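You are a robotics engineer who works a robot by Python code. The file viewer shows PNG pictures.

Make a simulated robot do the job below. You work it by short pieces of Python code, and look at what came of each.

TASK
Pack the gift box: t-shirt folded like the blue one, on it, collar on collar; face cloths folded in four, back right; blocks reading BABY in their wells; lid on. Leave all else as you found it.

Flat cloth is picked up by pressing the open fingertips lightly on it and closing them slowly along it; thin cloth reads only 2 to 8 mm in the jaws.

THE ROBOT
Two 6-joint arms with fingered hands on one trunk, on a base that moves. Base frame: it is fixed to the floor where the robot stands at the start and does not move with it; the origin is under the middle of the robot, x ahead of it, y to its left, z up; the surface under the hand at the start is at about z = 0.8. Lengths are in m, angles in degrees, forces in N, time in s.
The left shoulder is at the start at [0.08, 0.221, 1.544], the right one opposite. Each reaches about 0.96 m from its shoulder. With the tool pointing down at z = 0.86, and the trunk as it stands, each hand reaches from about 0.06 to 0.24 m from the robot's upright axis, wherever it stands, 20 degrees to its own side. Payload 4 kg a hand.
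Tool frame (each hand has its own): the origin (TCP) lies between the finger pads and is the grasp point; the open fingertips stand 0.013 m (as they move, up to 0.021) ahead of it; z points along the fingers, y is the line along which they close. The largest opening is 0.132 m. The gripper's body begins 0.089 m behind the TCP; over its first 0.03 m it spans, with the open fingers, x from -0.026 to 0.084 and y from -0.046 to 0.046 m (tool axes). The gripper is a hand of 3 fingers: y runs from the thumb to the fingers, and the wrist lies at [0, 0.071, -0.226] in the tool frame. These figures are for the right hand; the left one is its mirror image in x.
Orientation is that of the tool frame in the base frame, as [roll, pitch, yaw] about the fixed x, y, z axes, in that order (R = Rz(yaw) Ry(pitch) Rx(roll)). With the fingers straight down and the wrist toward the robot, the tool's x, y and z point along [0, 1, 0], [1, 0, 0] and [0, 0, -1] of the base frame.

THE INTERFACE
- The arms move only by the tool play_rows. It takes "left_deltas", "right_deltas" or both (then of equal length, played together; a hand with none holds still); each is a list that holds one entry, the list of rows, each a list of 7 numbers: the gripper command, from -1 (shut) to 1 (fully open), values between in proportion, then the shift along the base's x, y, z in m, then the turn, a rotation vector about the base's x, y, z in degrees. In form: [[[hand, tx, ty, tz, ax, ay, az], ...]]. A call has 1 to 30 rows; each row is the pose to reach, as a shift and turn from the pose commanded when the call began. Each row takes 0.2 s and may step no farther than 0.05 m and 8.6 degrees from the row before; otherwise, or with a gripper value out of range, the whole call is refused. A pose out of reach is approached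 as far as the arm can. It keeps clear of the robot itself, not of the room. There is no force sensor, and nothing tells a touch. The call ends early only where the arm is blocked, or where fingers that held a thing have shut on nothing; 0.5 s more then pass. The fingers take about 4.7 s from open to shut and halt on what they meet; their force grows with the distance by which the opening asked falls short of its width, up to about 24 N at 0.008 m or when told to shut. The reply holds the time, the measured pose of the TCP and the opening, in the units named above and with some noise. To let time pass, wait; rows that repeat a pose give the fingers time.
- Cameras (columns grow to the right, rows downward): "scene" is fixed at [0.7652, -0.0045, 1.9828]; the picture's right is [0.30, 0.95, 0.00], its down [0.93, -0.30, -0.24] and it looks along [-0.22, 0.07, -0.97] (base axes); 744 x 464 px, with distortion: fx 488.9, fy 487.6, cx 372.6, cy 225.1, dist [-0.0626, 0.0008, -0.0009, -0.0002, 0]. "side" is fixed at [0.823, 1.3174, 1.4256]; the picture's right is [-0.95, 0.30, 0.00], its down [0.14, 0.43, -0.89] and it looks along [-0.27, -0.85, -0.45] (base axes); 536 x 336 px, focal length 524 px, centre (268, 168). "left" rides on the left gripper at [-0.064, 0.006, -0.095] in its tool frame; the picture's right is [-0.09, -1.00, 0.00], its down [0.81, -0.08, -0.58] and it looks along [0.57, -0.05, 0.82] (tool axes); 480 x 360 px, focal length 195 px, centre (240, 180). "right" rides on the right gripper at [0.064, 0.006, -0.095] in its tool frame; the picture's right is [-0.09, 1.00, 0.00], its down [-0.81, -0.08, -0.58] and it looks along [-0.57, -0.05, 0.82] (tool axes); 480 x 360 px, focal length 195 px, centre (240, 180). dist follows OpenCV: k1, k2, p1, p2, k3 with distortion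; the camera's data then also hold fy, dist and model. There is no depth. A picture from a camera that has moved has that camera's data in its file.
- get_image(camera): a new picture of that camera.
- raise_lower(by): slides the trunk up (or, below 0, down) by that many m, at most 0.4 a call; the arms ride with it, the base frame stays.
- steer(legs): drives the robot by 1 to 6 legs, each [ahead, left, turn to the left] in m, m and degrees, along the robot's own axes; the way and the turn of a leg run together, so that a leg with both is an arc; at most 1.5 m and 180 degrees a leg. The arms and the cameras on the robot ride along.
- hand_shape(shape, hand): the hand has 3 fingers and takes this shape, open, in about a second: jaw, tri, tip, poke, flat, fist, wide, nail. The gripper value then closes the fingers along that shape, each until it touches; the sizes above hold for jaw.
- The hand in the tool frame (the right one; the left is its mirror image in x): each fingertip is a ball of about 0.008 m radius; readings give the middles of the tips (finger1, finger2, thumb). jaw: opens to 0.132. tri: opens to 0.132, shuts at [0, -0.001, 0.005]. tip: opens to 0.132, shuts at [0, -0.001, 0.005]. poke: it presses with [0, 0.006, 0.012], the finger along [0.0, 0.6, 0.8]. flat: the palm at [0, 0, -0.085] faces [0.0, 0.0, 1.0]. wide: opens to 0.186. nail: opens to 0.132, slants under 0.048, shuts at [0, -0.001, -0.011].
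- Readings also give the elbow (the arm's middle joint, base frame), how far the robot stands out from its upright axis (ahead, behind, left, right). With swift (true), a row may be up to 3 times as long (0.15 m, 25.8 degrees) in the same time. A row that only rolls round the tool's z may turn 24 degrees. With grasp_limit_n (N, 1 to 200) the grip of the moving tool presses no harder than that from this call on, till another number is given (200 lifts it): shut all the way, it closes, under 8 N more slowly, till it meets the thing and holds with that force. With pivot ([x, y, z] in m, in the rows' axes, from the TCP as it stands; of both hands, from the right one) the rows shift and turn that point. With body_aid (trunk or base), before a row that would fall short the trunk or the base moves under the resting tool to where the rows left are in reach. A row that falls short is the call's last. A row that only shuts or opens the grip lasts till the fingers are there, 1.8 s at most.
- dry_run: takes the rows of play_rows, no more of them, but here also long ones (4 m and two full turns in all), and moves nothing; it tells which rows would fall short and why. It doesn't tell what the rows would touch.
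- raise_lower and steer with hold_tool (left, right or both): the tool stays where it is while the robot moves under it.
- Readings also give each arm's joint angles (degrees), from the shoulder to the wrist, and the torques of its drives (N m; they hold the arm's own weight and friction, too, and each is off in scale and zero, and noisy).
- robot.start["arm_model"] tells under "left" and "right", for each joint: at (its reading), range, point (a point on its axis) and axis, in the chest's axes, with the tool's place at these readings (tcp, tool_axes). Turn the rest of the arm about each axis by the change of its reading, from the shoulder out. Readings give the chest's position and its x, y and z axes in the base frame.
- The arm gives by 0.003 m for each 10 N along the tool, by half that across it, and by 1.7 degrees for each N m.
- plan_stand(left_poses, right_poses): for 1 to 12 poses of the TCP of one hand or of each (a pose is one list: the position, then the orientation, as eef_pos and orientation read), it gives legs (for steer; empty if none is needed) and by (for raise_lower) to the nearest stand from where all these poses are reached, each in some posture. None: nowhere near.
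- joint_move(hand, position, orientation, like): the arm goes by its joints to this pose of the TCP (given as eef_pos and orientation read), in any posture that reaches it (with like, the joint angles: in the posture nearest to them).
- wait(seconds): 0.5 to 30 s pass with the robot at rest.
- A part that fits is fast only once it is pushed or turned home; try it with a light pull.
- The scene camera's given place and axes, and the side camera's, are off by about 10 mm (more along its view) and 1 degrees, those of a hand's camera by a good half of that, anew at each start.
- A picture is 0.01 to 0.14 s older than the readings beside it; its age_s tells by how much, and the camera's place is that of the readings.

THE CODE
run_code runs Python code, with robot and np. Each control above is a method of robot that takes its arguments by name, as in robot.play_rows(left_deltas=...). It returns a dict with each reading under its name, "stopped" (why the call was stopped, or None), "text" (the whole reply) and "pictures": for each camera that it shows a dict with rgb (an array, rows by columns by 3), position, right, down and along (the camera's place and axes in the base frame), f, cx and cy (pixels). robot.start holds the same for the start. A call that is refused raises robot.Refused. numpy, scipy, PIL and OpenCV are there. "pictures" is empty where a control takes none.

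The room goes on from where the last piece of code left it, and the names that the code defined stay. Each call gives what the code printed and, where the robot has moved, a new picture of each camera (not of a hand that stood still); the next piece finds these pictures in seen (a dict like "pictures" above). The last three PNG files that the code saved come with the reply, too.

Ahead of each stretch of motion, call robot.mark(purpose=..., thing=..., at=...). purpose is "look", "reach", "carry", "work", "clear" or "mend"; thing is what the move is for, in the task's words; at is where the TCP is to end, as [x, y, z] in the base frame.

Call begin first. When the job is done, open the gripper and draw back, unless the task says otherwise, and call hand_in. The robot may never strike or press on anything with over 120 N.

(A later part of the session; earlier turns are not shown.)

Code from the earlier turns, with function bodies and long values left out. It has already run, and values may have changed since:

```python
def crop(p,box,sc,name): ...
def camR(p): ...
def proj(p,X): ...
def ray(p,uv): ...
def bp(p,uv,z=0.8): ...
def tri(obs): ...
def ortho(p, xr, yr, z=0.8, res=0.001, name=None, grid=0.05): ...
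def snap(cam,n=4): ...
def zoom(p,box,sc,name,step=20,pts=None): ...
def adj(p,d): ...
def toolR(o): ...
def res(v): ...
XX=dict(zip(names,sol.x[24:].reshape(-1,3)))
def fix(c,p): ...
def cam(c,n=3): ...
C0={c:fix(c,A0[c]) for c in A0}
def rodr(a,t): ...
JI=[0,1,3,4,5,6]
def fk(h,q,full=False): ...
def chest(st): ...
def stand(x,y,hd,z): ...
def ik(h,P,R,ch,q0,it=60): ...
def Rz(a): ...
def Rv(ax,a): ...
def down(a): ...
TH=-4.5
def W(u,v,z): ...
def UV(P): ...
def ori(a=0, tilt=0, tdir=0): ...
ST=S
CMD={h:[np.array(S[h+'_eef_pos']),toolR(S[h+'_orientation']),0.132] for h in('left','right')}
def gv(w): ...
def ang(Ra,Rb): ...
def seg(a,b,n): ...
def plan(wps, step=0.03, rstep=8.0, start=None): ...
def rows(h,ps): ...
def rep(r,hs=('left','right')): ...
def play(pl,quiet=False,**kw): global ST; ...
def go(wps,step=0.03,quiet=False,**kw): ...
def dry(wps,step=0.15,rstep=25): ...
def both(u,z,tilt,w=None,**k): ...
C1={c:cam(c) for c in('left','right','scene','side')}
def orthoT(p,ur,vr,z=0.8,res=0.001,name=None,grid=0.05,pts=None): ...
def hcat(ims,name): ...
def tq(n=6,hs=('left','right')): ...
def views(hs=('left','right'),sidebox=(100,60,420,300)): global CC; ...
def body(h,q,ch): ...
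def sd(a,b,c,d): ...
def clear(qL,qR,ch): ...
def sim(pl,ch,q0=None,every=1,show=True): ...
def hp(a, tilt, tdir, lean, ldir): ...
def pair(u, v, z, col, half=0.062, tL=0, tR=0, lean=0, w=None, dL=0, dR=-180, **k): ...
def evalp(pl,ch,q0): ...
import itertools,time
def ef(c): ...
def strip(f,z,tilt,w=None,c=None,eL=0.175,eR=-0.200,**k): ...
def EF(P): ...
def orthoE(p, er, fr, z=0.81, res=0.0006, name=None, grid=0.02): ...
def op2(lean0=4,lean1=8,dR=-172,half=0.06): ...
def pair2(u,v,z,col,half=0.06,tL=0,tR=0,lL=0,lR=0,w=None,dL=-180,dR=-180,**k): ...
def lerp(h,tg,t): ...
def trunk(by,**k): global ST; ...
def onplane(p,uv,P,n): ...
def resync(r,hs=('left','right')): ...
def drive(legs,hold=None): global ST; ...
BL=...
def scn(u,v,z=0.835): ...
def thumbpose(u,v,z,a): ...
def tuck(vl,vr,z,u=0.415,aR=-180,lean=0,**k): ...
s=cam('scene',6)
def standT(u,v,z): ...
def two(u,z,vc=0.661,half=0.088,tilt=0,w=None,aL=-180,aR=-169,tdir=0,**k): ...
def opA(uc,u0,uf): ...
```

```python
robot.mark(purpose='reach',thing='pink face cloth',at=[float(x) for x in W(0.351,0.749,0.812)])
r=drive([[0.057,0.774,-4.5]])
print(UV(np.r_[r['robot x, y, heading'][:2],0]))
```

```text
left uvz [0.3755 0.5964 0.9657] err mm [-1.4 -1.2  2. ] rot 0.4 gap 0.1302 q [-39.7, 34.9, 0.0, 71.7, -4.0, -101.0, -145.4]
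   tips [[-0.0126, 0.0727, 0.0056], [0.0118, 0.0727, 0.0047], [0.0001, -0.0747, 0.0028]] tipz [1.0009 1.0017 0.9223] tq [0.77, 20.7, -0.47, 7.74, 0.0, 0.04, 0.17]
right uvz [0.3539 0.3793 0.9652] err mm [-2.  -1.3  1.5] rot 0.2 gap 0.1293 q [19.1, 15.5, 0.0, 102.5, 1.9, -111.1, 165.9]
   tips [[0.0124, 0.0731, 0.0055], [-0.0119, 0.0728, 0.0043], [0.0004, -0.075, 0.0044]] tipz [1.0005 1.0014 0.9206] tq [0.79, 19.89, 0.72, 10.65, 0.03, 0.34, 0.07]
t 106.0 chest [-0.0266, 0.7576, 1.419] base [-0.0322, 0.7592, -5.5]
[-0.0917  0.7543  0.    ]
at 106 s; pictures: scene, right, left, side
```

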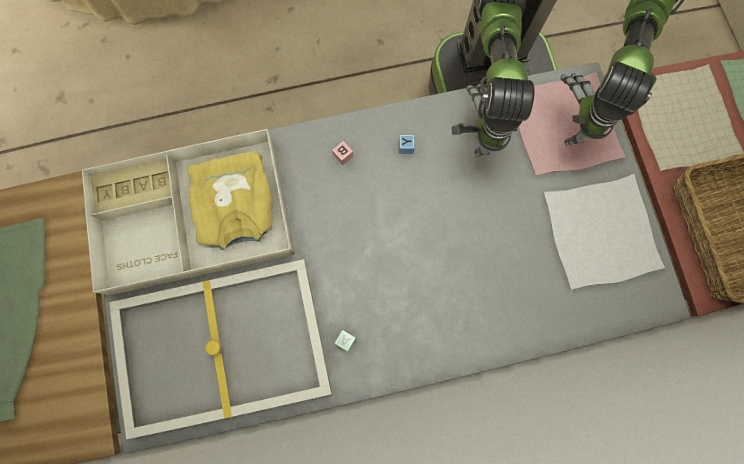

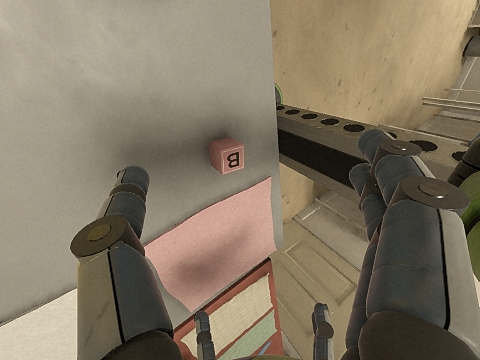

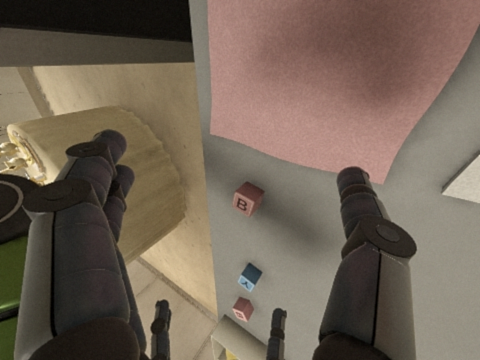

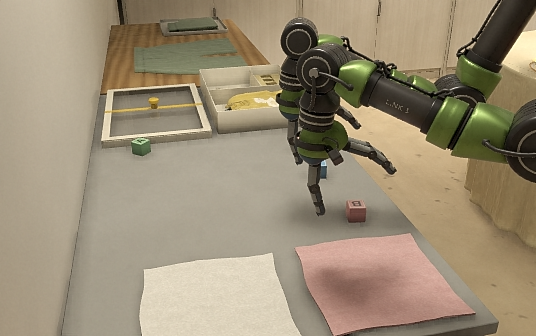

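```python
CC={c:cam(c,3) for c in('left','right','scene')};C7=dict(CC)
PK=[(0.2188,0.5425),(0.4705,0.535),(0.4736,0.7821),(0.2236,0.7892),(0.5175,0.5418),(0.7684,0.5348),(0.522,0.7894),(0.7721,0.7834)]
hcat([orthoT(CC[h],(0.15,0.6),(0.4,0.85),0.805,0.0006,None,grid=0.05,pts=PK) for h in('left','right')],'a.png')
orthoT(CC['scene'],(0.18,0.58),(-0.62,-0.07),0.835,0.0004,'b.png',grid=0.05,pts=BL);
```

```text
at 106 s; pictures: a.png, b.png
```

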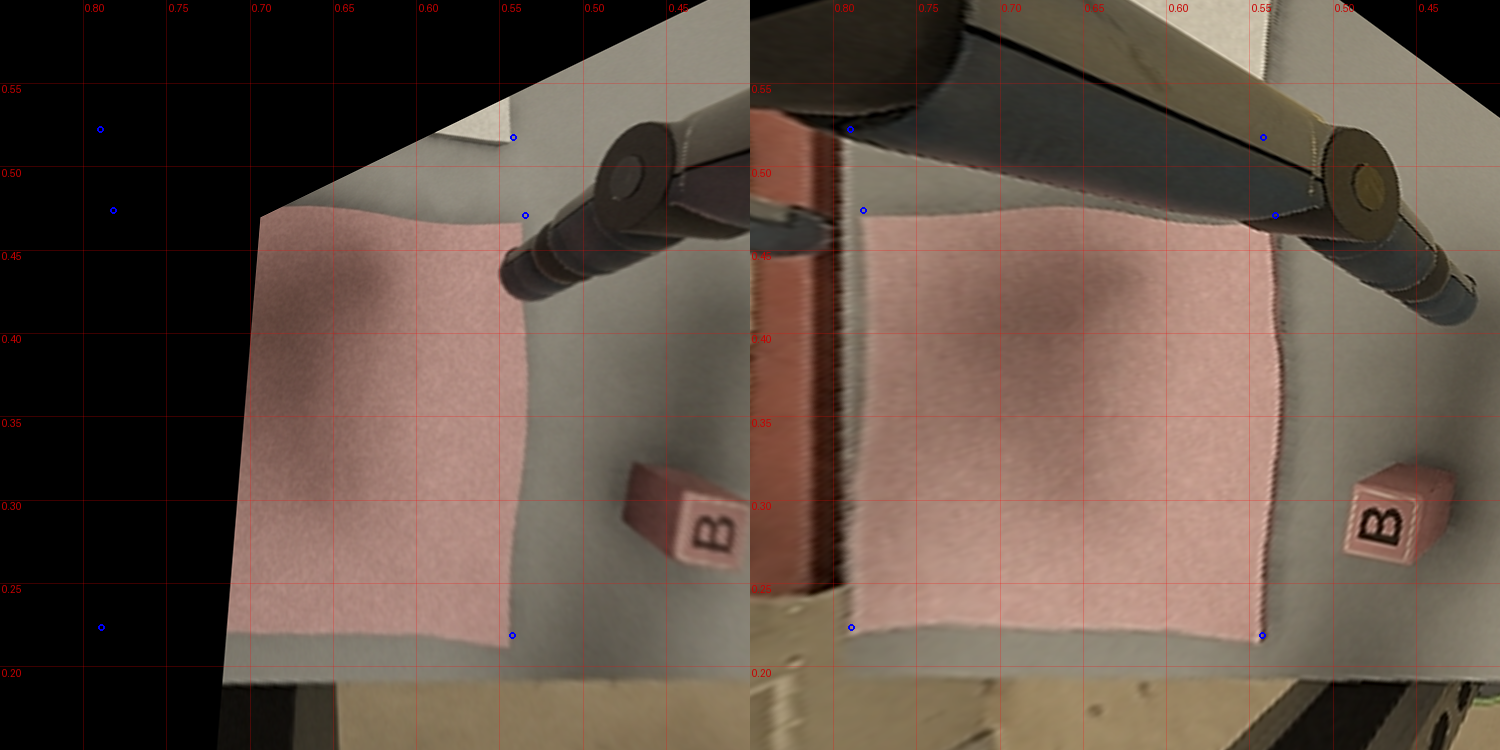

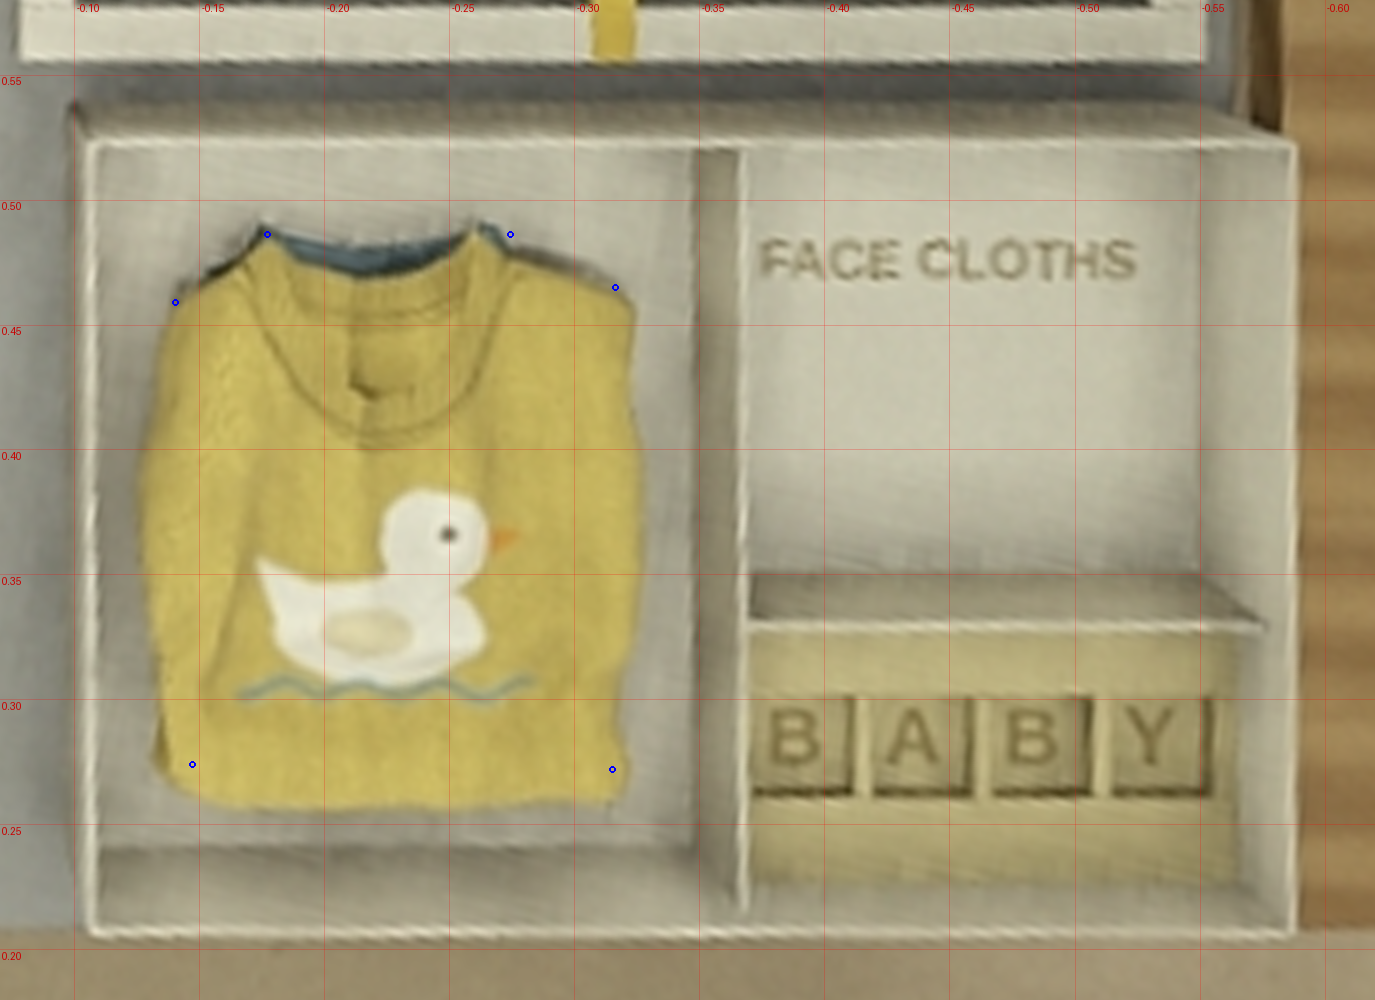

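```python
def two(u,z,vc=0.663,half=0.087,tilt=0,w=None,aL=-180,aR=-167,tdir=0,sk=0.002,**k):
    return dict(left=(W(u+sk,vc+half,z),hp(aL,tilt,tdir,0,0),w),right=(W(u-sk,vc-half,z),hp(aR,tilt,tdir,0,0),w),**k)
DZ=0.085
w=[two(0.346,0.85+DZ,w=0.046,n=15)]
sim(plan(w,0.03),chest(ST),every=5)
r=go(w,quiet=True)
if not r['stopped']:
    trunk(-DZ)
    CC={c:cam(c,2) for c in('left','right')}
    hcat([orthoT(CC[h],(0.15,0.55),(0.48,0.85),0.804,0.0005,None,grid=0.02) for h in('left','right')],'a.png')
```

```text
0  l [-39, 33, 75, -5, -100, -146] e0.000 dq3 r [17, 14, 104, 3, -109, 167] e0.000 dq2 (np.float64(0.08), 3, 3)
5  l [-38, 21, 94, -12, -98, -147] e0.000 dq3 r [10, 5, 115, 6, -101, 169] e0.000 dq2 (np.float64(0.067), 3, 3)
10  l [-38, 9, 108, -18, -91, -147] e0.000 dq3 r [2, -4, 123, 6, -89, 171] e0.000 dq3 (np.float64(0.058), 3, 3)
14  l [-37, 0, 116, -23, -83, -146] e0.000 dq2 r [-7, -11, 127, 5, -77, 172] e0.007 dq3 (np.float64(0.054), 3, 3)
worst 0.0073 clear (np.float64(0.054), 3, 3)
left uvz [0.3467 0.7486 0.8532] err mm [-1.3 -1.4  3.2] rot 0.3 gap 0.0455 q [-37.5, -0.1, 0.0, 117.0, -23.6, -84.4, -145.9]
   tips [[-0.012, 0.0311, 0.005], [0.0122, 0.0309, 0.0055], [0.0002, -0.0323, 0.0048]] tipz [0.8483 0.8479 0.8482] tq [0.84, 9.43, -0.48, 7.26, -0.33, 0.47, 0.19]
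right uvz [0.3421 0.5738 0.8522] err mm [-1.9 -2.2  2.2] rot 0.4 gap 0.0458 q [-6.3, -11.3, 0.0, 128.0, 5.4, -76.8, 172.4]
   tips [[0.0118, 0.0314, 0.0056], [-0.0128, 0.0305, 0.0062], [-0.0003, -0.0319, 0.0047]] tipz [0.8465 0.8459 0.8476] tq [0.21, 6.76, 0.91, 11.52, 0.07, 0.75, 0.12]
t 111.3 chest [-0.0281, 0.7586, 1.334] base [-0.0322, 0.7592, -5.5]
at 111 s; pictures: scene, right, left, side, a.png
```

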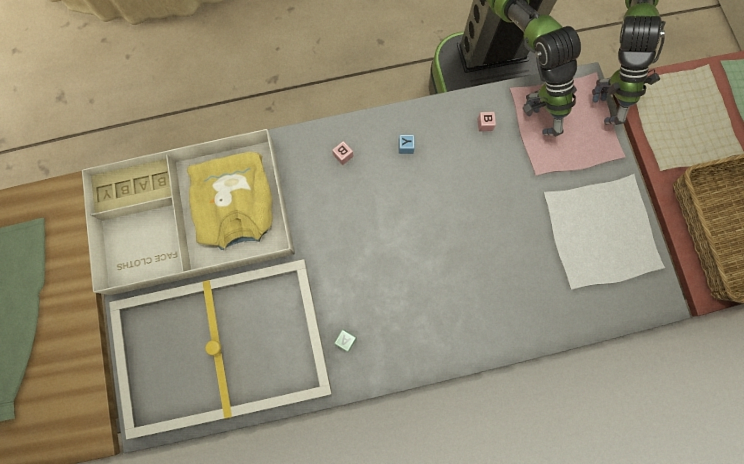

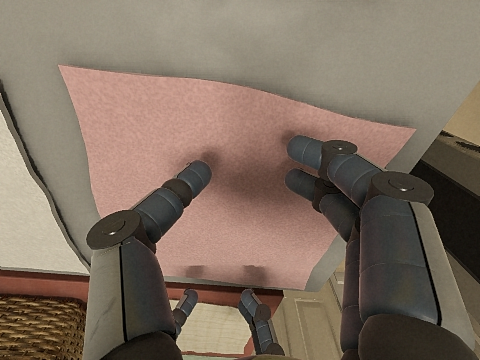

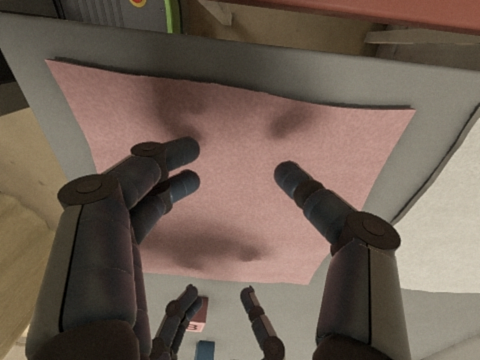

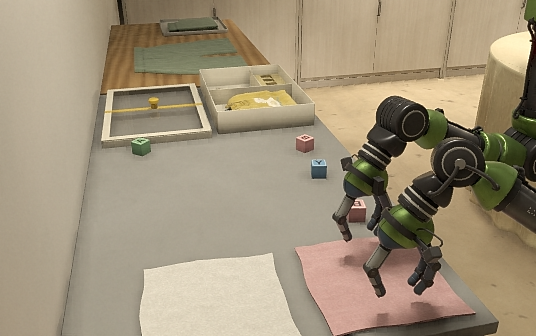

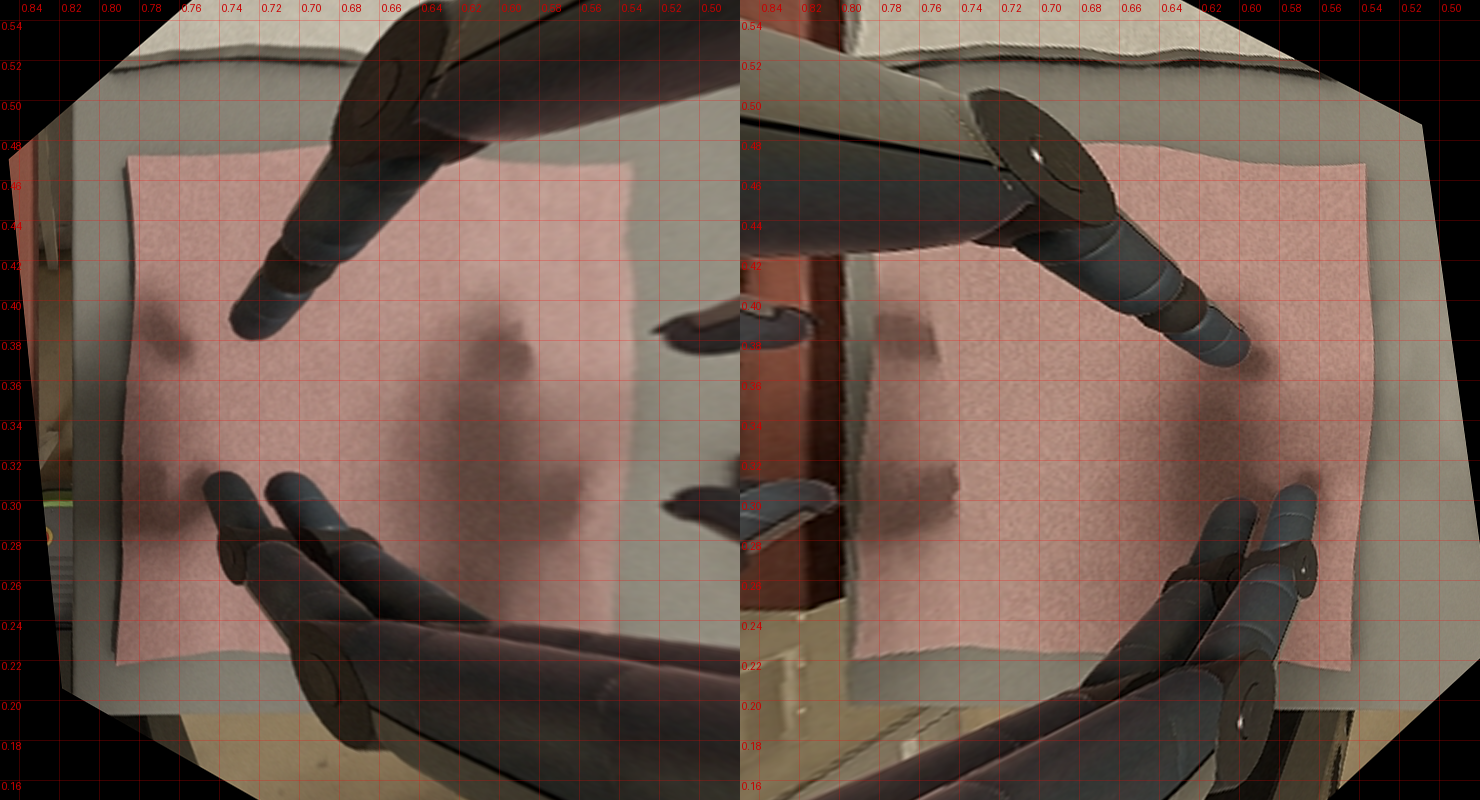

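```python
_two=two
def two(u,z,**k): k.setdefault('aR',-163);k.setdefault('sk',0.0025);return _two(u,z,**k)
r=go([two(0.3475,0.824),two(0.3475,0.8105,n=3)],step=0.02)
errs=[(np.array(r[h+'_eef_pos'])-CMD[h][0])[2] for h in('left','right')]
if not r['stopped'] and min(errs)>0.0028:
    robot.mark(purpose='work',thing='pink face cloth (fold in half)',at=[float(x) for x in W(0.31,0.749,0.825)])
    r=go([two(0.3475,0.8105,w=0.0,n=12)])
views(sidebox=(260,130,520,336))
```

```text
left uvz [0.3485 0.7488 0.8165] err mm [-1.5 -1.2  6. ] rot 0.1 gap 0.0461 q [-37.3, -1.5, 0.0, 111.9, -24.0, -78.2, -143.4]
   tips [[-0.012, 0.0311, 0.005], [0.0122, 0.0309, 0.0055], [0.0004, -0.0321, 0.0033]] tipz [0.8115 0.811  0.8132] tq [-0.17, 5.11, 0.06, 4.46, 0.33, -0.03, 0.23]
right uvz [0.3429 0.5738 0.817 ] err mm [-2.1 -2.2  6.5] rot 0.3 gap 0.0467 q [-5.2, -12.4, 0.0, 122.6, 8.8, -71.3, 167.0]
   tips [[0.0118, 0.0314, 0.0056], [-0.0117, 0.0323, 0.0048], [-0.0003, -0.0319, 0.0047]] tipz [0.8115 0.8122 0.8122] tq [-0.22, 1.96, 0.64, 6.32, 0.04, 0.31, 0.21]
t 112.9 chest [-0.0303, 0.7594, 1.3343] base [-0.0322, 0.7593, -5.5]
left uvz [0.348  0.7486 0.8146] err mm [-2.  -1.4  4.1] rot 0.4 gap 0.0128 q [-37.2, -1.6, 0.0, 111.8, -23.8, -78.2, -143.4]
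   tips [[-0.0118, 0.0097, 0.0025], [0.0118, 0.0097, 0.0032], [0.0003, -0.0082, 0.0015]] tipz [0.8121 0.8115 0.813 ] tq [1.33, 7.13, -0.03, 6.13, -0.47, 0.18, 0.05]
right uvz [0.3429 0.5739 0.8147] err mm [-2.1 -2.1  4.2] rot 0.2 gap 0.0162 q [-5.3, -12.6, 0.0, 122.5, 8.9, -70.8, 167.0]
   tips [[0.0119, 0.01, 0.002], [-0.0119, 0.0099, 0.0033], [-0.0001, -0.0094, 0.0002]] tipz [0.8127 0.8114 0.8145] tq [0.16, 3.79, 0.59, 8.58, -0.03, 0.48, 0.03]
t 116.4 chest [-0.0296, 0.7589, 1.334] base [-0.0322, 0.7592, -5.5]
at 116 s; pictures: scene, right, left, side, a.png, b.png
```

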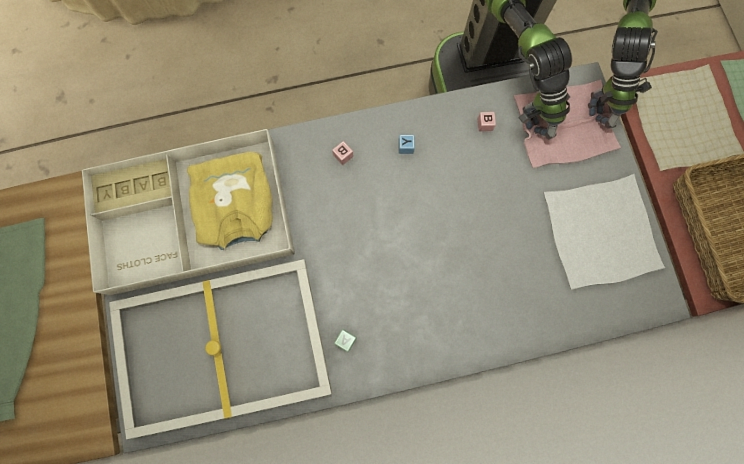

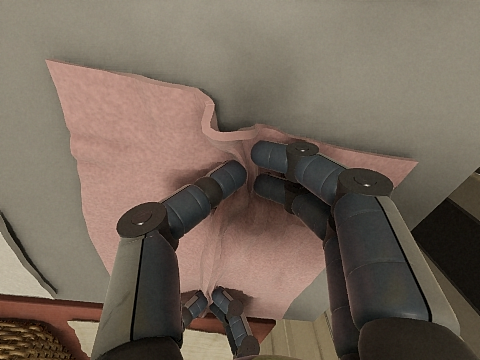

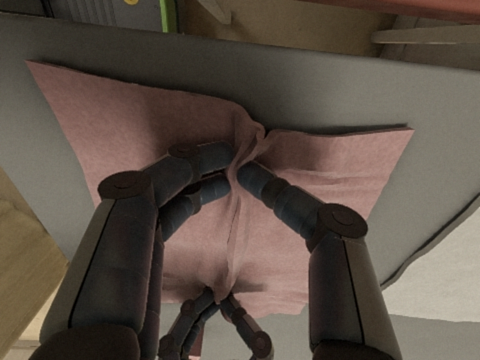

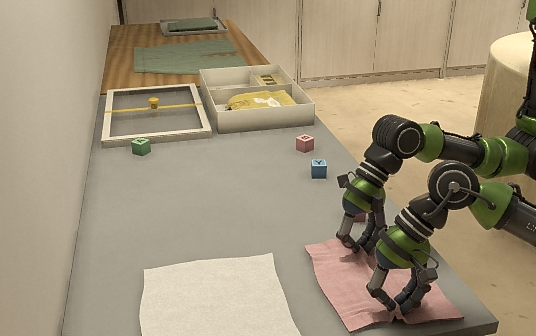

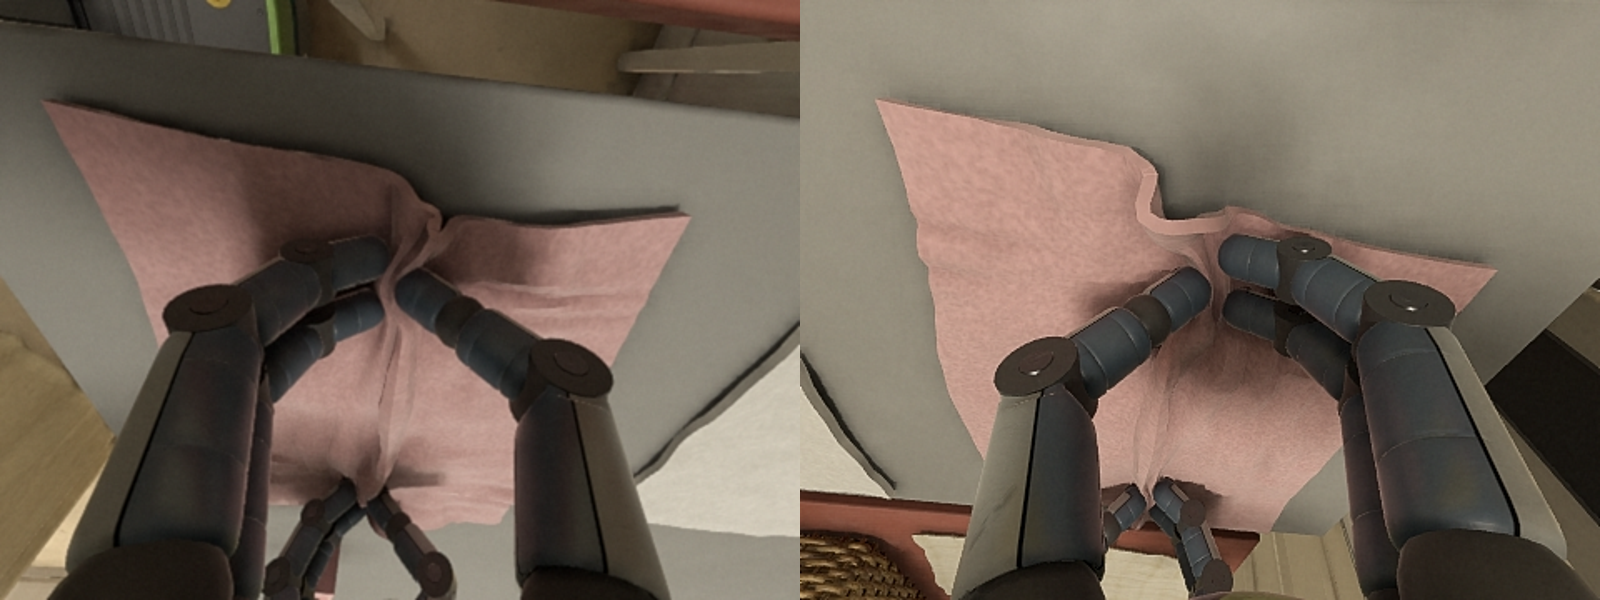

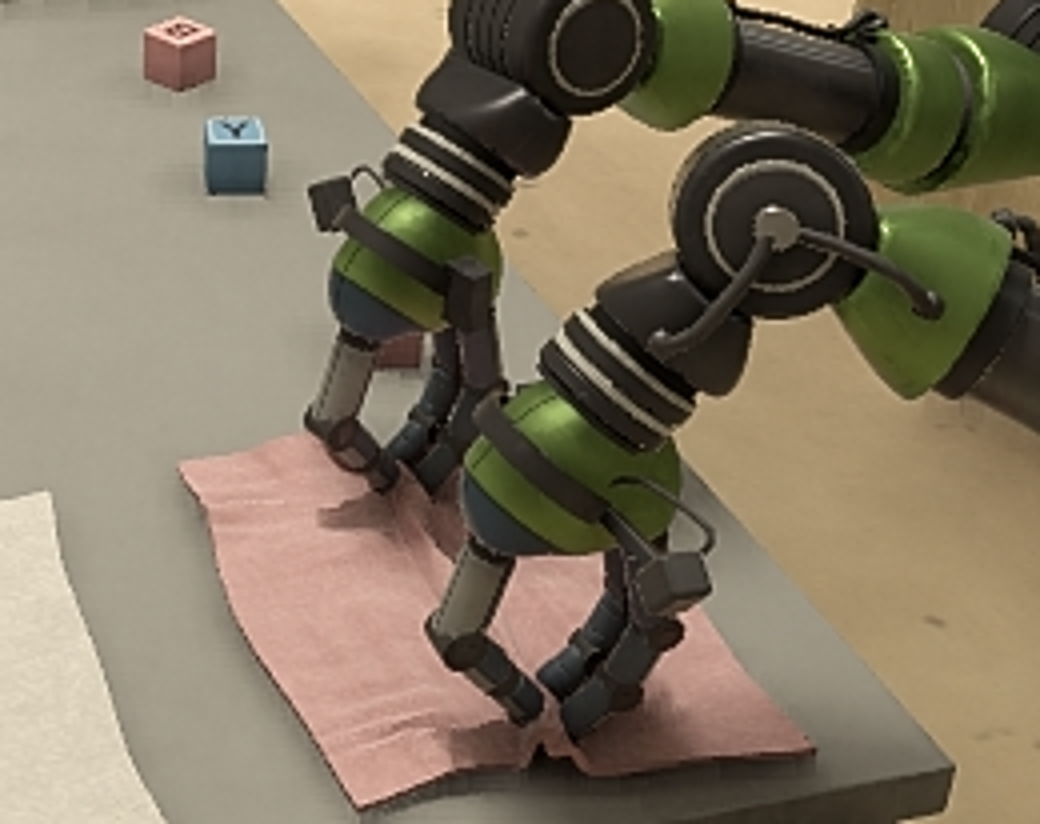

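```python
r=go([two(0.352,0.845),two(0.385,0.90,half=0.088),two(0.435,0.935,half=0.088)],step=0.016)
views(sidebox=(240,100,500,336))
```

```text
left uvz [0.4361 0.7499 0.9371] err mm [-1.4 -1.1  2.1] rot 0.5 gap 0.0113 q [-30.0, 15.9, 0.0, 112.1, -19.2, -92.5, -155.8]
   tips [[-0.0119, 0.0106, 0.0038], [0.0121, 0.01, 0.0041], [0.0003, -0.0082, 0.0015]] tipz [0.9334 0.9331 0.9355] tq [2.69, 14.86, -0.48, 7.2, -0.79, 0.31, -0.08]
right uvz [0.4304 0.5728 0.9366] err mm [-2.1 -2.2  1.6] rot 0.2 gap 0.0136 q [-4.2, 8.3, 0.0, 122.6, 9.1, -91.7, 169.3]
   tips [[0.0119, 0.0082, 0.003], [-0.0119, 0.0099, 0.0033], [0.0002, -0.01, 0.0007]] tipz [0.9336 0.9333 0.9359] tq [1.36, 16.17, 0.64, 10.68, -0.25, 0.61, -0.18]
t 119.5 chest [-0.0272, 0.7584, 1.334] base [-0.0322, 0.7592, -5.5]
at 121 s; pictures: scene, right, left, side, a.png, b.png
```

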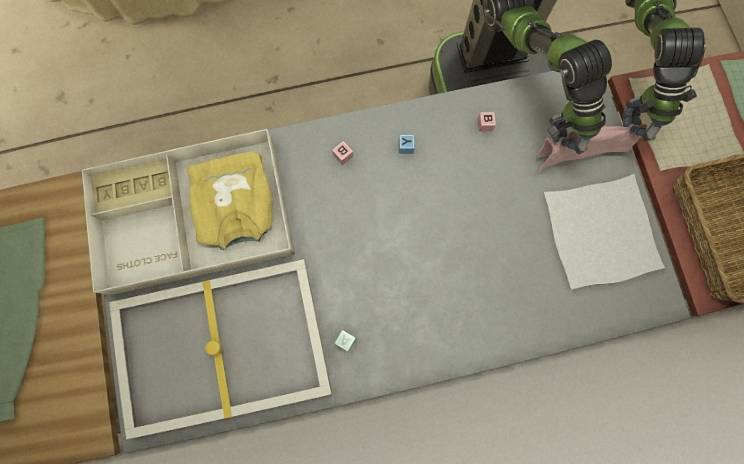

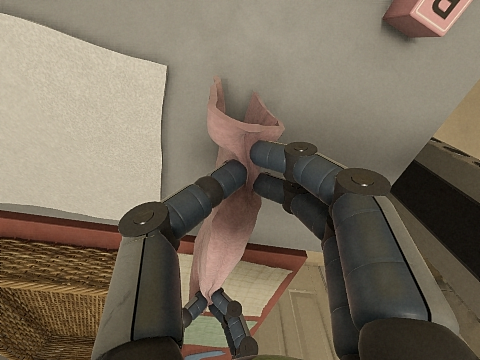

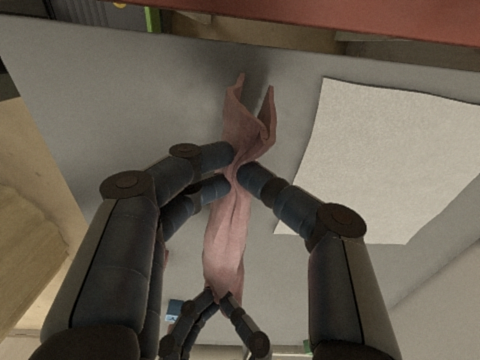

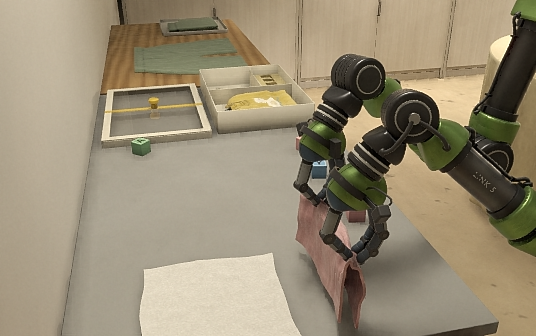

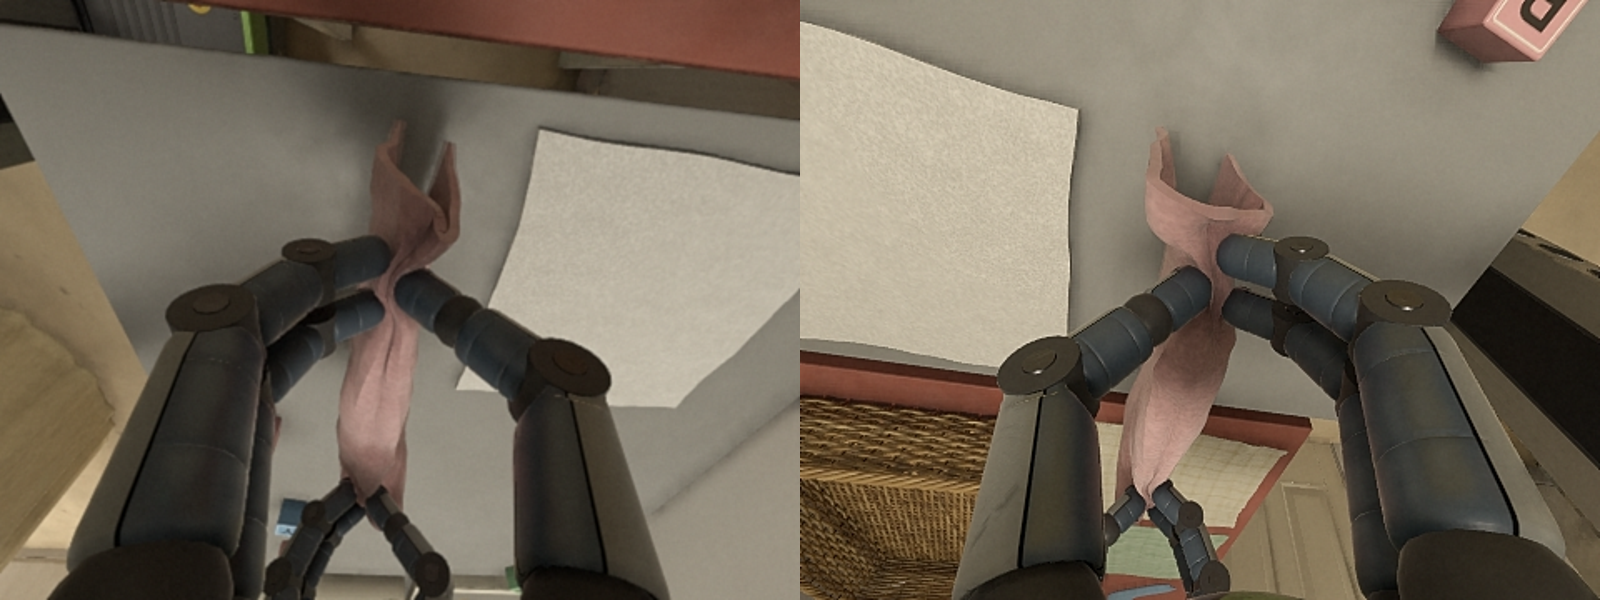

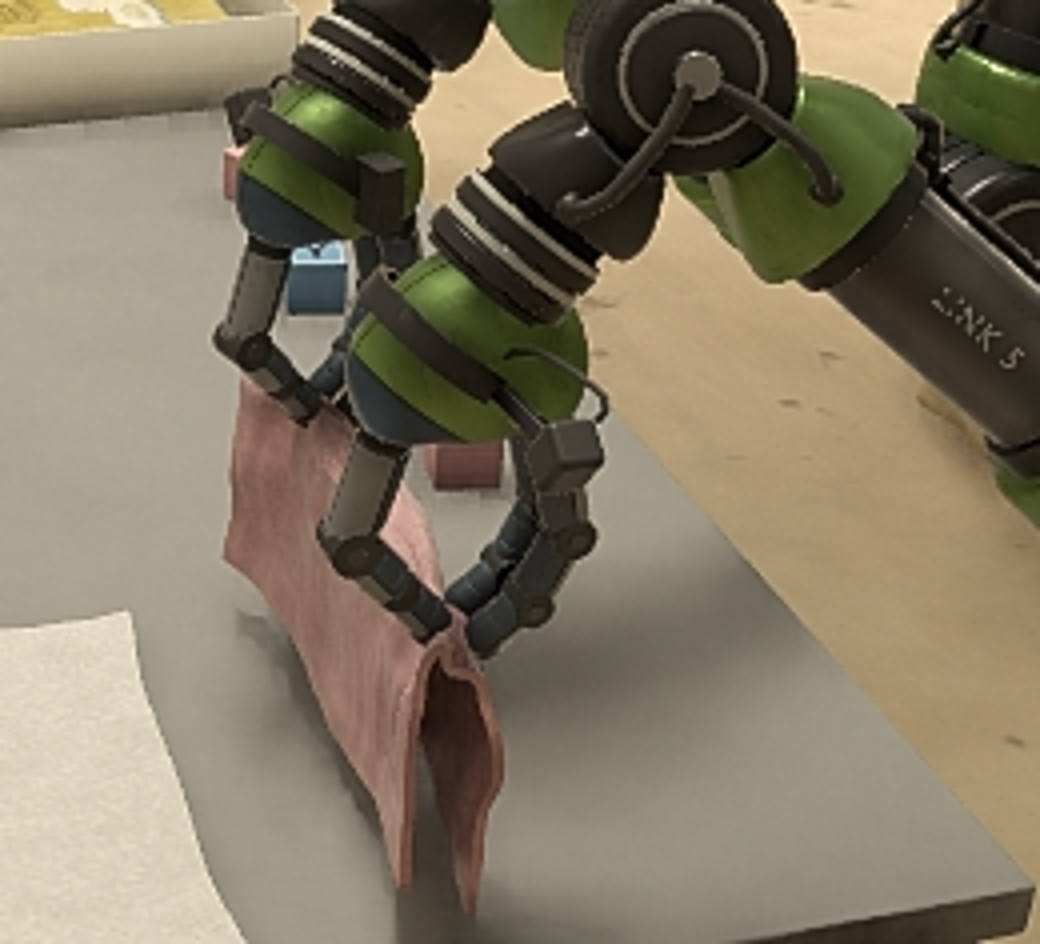

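```python
for o in([(CC['side'],(340.5,322)),(CC['left'],(271,86))],[(CC['side'],(358,328.5)),(CC['left'],(241.5,73))]):
    X,rs=tri(o);print(UV(X),rs)
hk=dict(half=0.088)
lay=[two(0.432,0.918,**hk),two(0.40,0.897,tilt=5,**hk),two(0.35,0.86,tilt=12,**hk),two(0.315,0.835,tilt=18,**hk),two(0.295,0.824,tilt=20,**hk)]
rr=dry(lay+[two(0.27,0.85,tilt=15)])
if 'every row is in reach' in rr['text']:
    r=go(lay,step=0.014)
    views(sidebox=(260,130,520,336))
```

```text
[0.4634 0.7834 0.8316] [array([0.5, 0.2]), array([0.6, 0.7])]
[0.4349 0.7897 0.8175] [array([0.7, 0.2]), array([0.9, 0.7])]
6 every row is in reach
left fingertips at the last pose, as now bent (base frame): [[0.321, 0.738, 0.846], [0.319, 0.714, 0.846], [0.337, 0.724, 0.853]]
right fingertips at the last pose, as now bent (base frame): [[0.304, 0.537, 0.847], [0.298, 0.56, 0.845], [0.319, 0.553, 0.853]]
left uvz [0.2961 0.7499 0.8269] err mm [-1.4 -1.1  2.9] rot 0.4 gap 0.0113 q [-53.5, -16.0, 0.0, 121.1, -48.6, -69.2, -122.7]
   tips [[-0.012, 0.0093, 0.0029], [0.0114, 0.01, 0.0036], [-0.0006, -0.0083, 0.0024]] tipz [0.821  0.8202 0.8274] tq [0.93, 2.7, -0.72, 7.54, -0.9, -0.05, 0.0]
right uvz [0.2899 0.5729 0.8264] err mm [-2.6 -2.1  2.4] rot 0.3 gap 0.0119 q [-8.4, -34.4, 0.0, 132.7, 7.3, -39.1, 164.5]
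   tips [[0.0119, 0.0082, 0.003], [-0.0124, 0.0087, 0.0032], [0.0002, -0.01, 0.0007]] tipz [0.8221 0.8192 0.8291] tq [0.53, -3.99, 0.43, 12.41, -0.36, 0.93, -0.14]
t 126.4 chest [-0.0294, 0.7589, 1.334] base [-0.0322, 0.7592, -5.5]
at 126 s; pictures: scene, right, left, side, a.png, b.png
```

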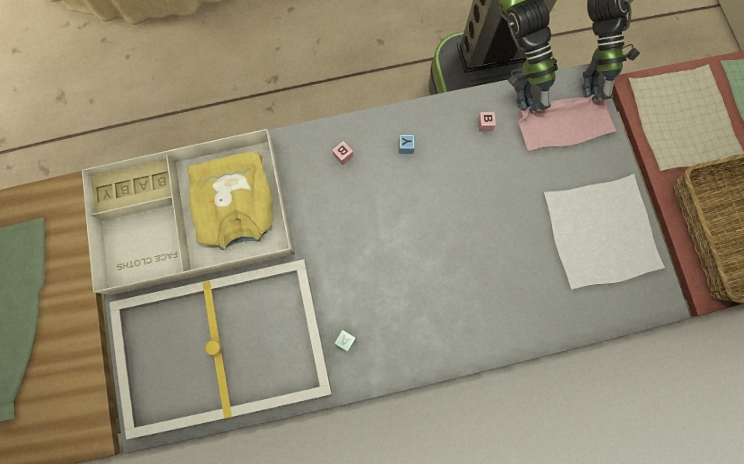

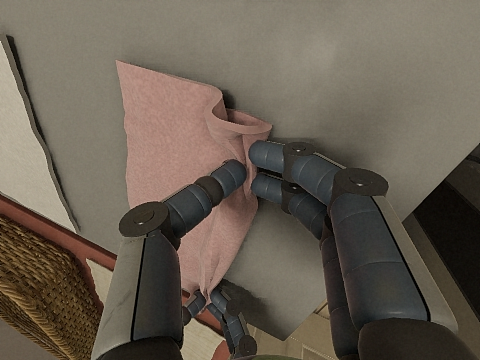

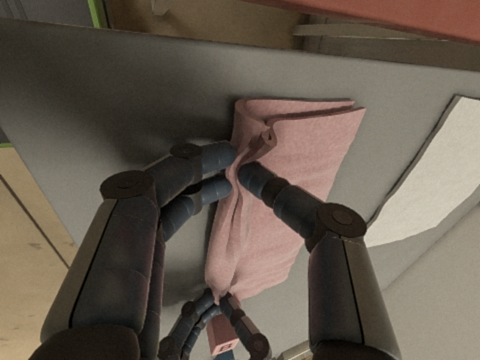

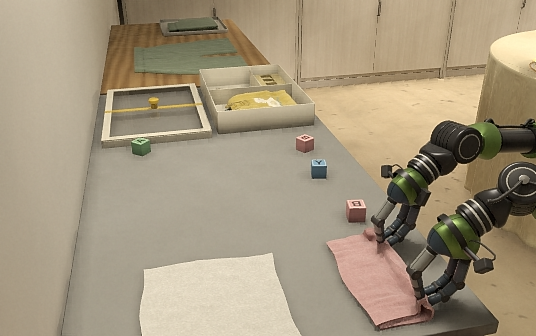

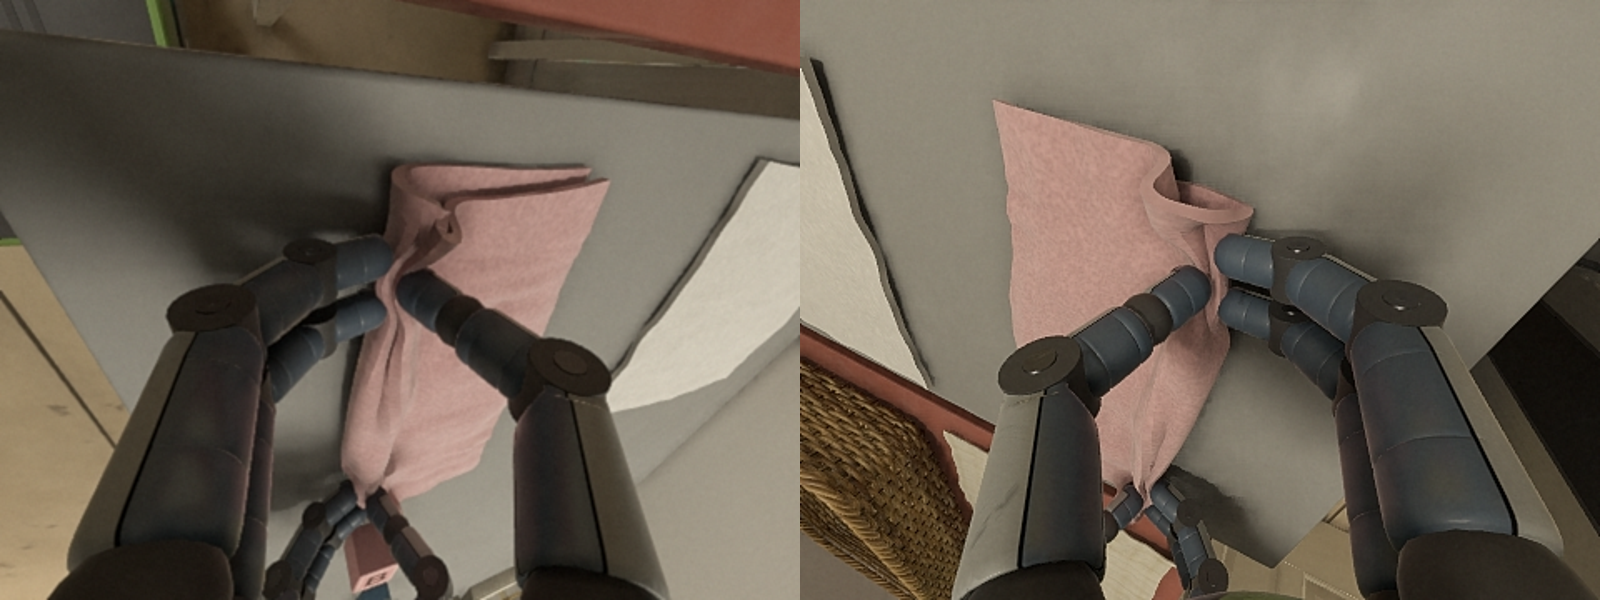

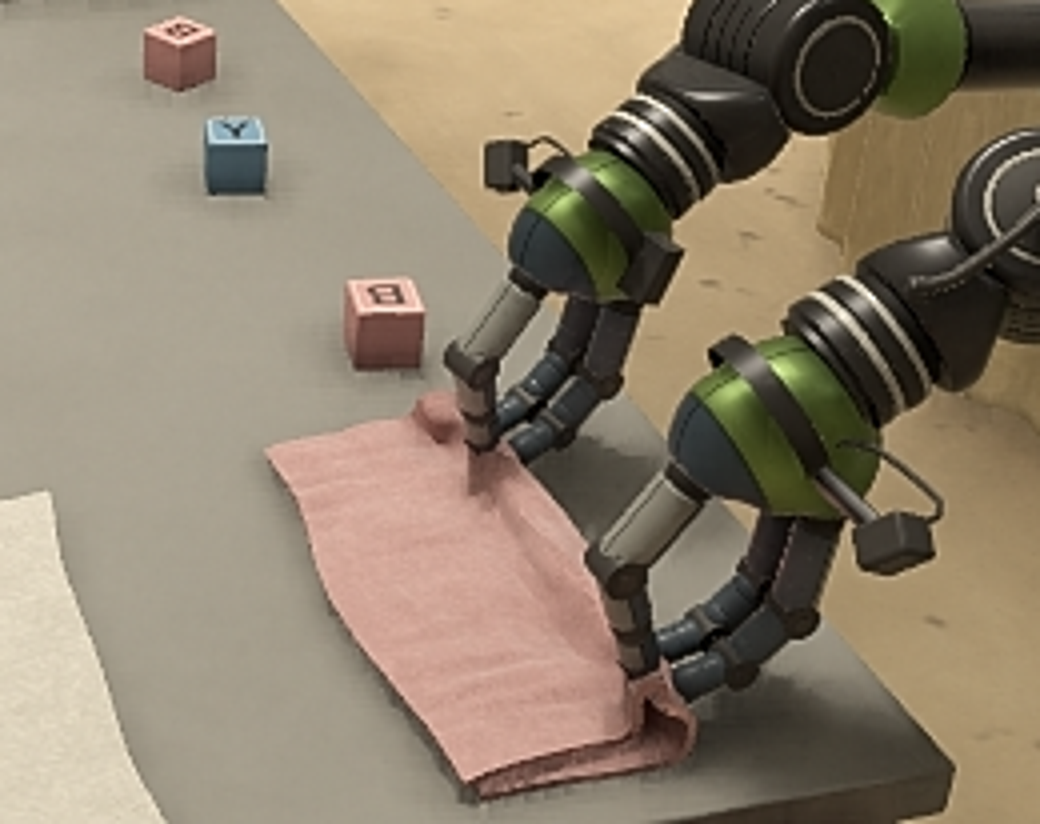

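```python
robot.mark(purpose='clear',thing='pink face cloth',at=[float(x) for x in W(0.28,0.749,0.86)])
r=go([two(0.292,0.826,tilt=20,w=0.034,n=6,**hk),two(0.278,0.84,tilt=18,w=0.042,**hk),two(0.28,0.865,tilt=14,w=0.046,**hk)],step=0.012,quiet=True)
robot.mark(purpose='reach',thing='white face cloth',at=[float(x) for x in W(0.648,0.748,0.812)])
r=go([two(0.34,0.89,tilt=8),two(0.56,0.885,aR=-167),two(0.647,0.852,aR=-168,vc=0.662,half=0.086)],step=0.035)
CC={c:cam(c,2) for c in('left','right','scene','side')}
hcat([orthoT(CC[h],(0.45,0.85),(0.48,0.85),0.804,0.0005,None,grid=0.02) for h in('left','right')],'a.png')
zoom(CC['side'],(280,190,480,336),5,'b.png',step=0)
```

```text
left uvz [0.6483 0.7463 0.8536] err mm [-1.2 -1.7  1.6] rot 0.3 gap 0.0444 q [-20.2, 41.9, 0.0, 54.6, -15.6, -59.6, -155.2]
   tips [[-0.0128, 0.0308, 0.0043], [0.0113, 0.0303, 0.0063], [-0.0006, -0.0318, 0.004]] tipz [0.8494 0.8475 0.8494] tq [0.36, 22.29, 0.05, 7.95, -0.37, 0.56, 0.26]
right uvz [0.6422 0.5728 0.8529] err mm [-2.3 -3.2  0.9] rot 0.4 gap 0.0447 q [-3.7, 34.1, 0.0, 68.3, 7.0, -62.7, 169.2]
   tips [[0.0123, 0.0308, 0.0048], [-0.0121, 0.0307, 0.0069], [0.0001, -0.0316, 0.0035]] tipz [0.8481 0.846  0.8494] tq [0.32, 28.22, 0.59, 11.98, 0.11, 0.77, 0.06]
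t 134.1 chest [-0.0256, 0.7582, 1.334] base [-0.0322, 0.7592, -5.5]
at 134 s; pictures: scene, right, left, side, a.png, b.png
```

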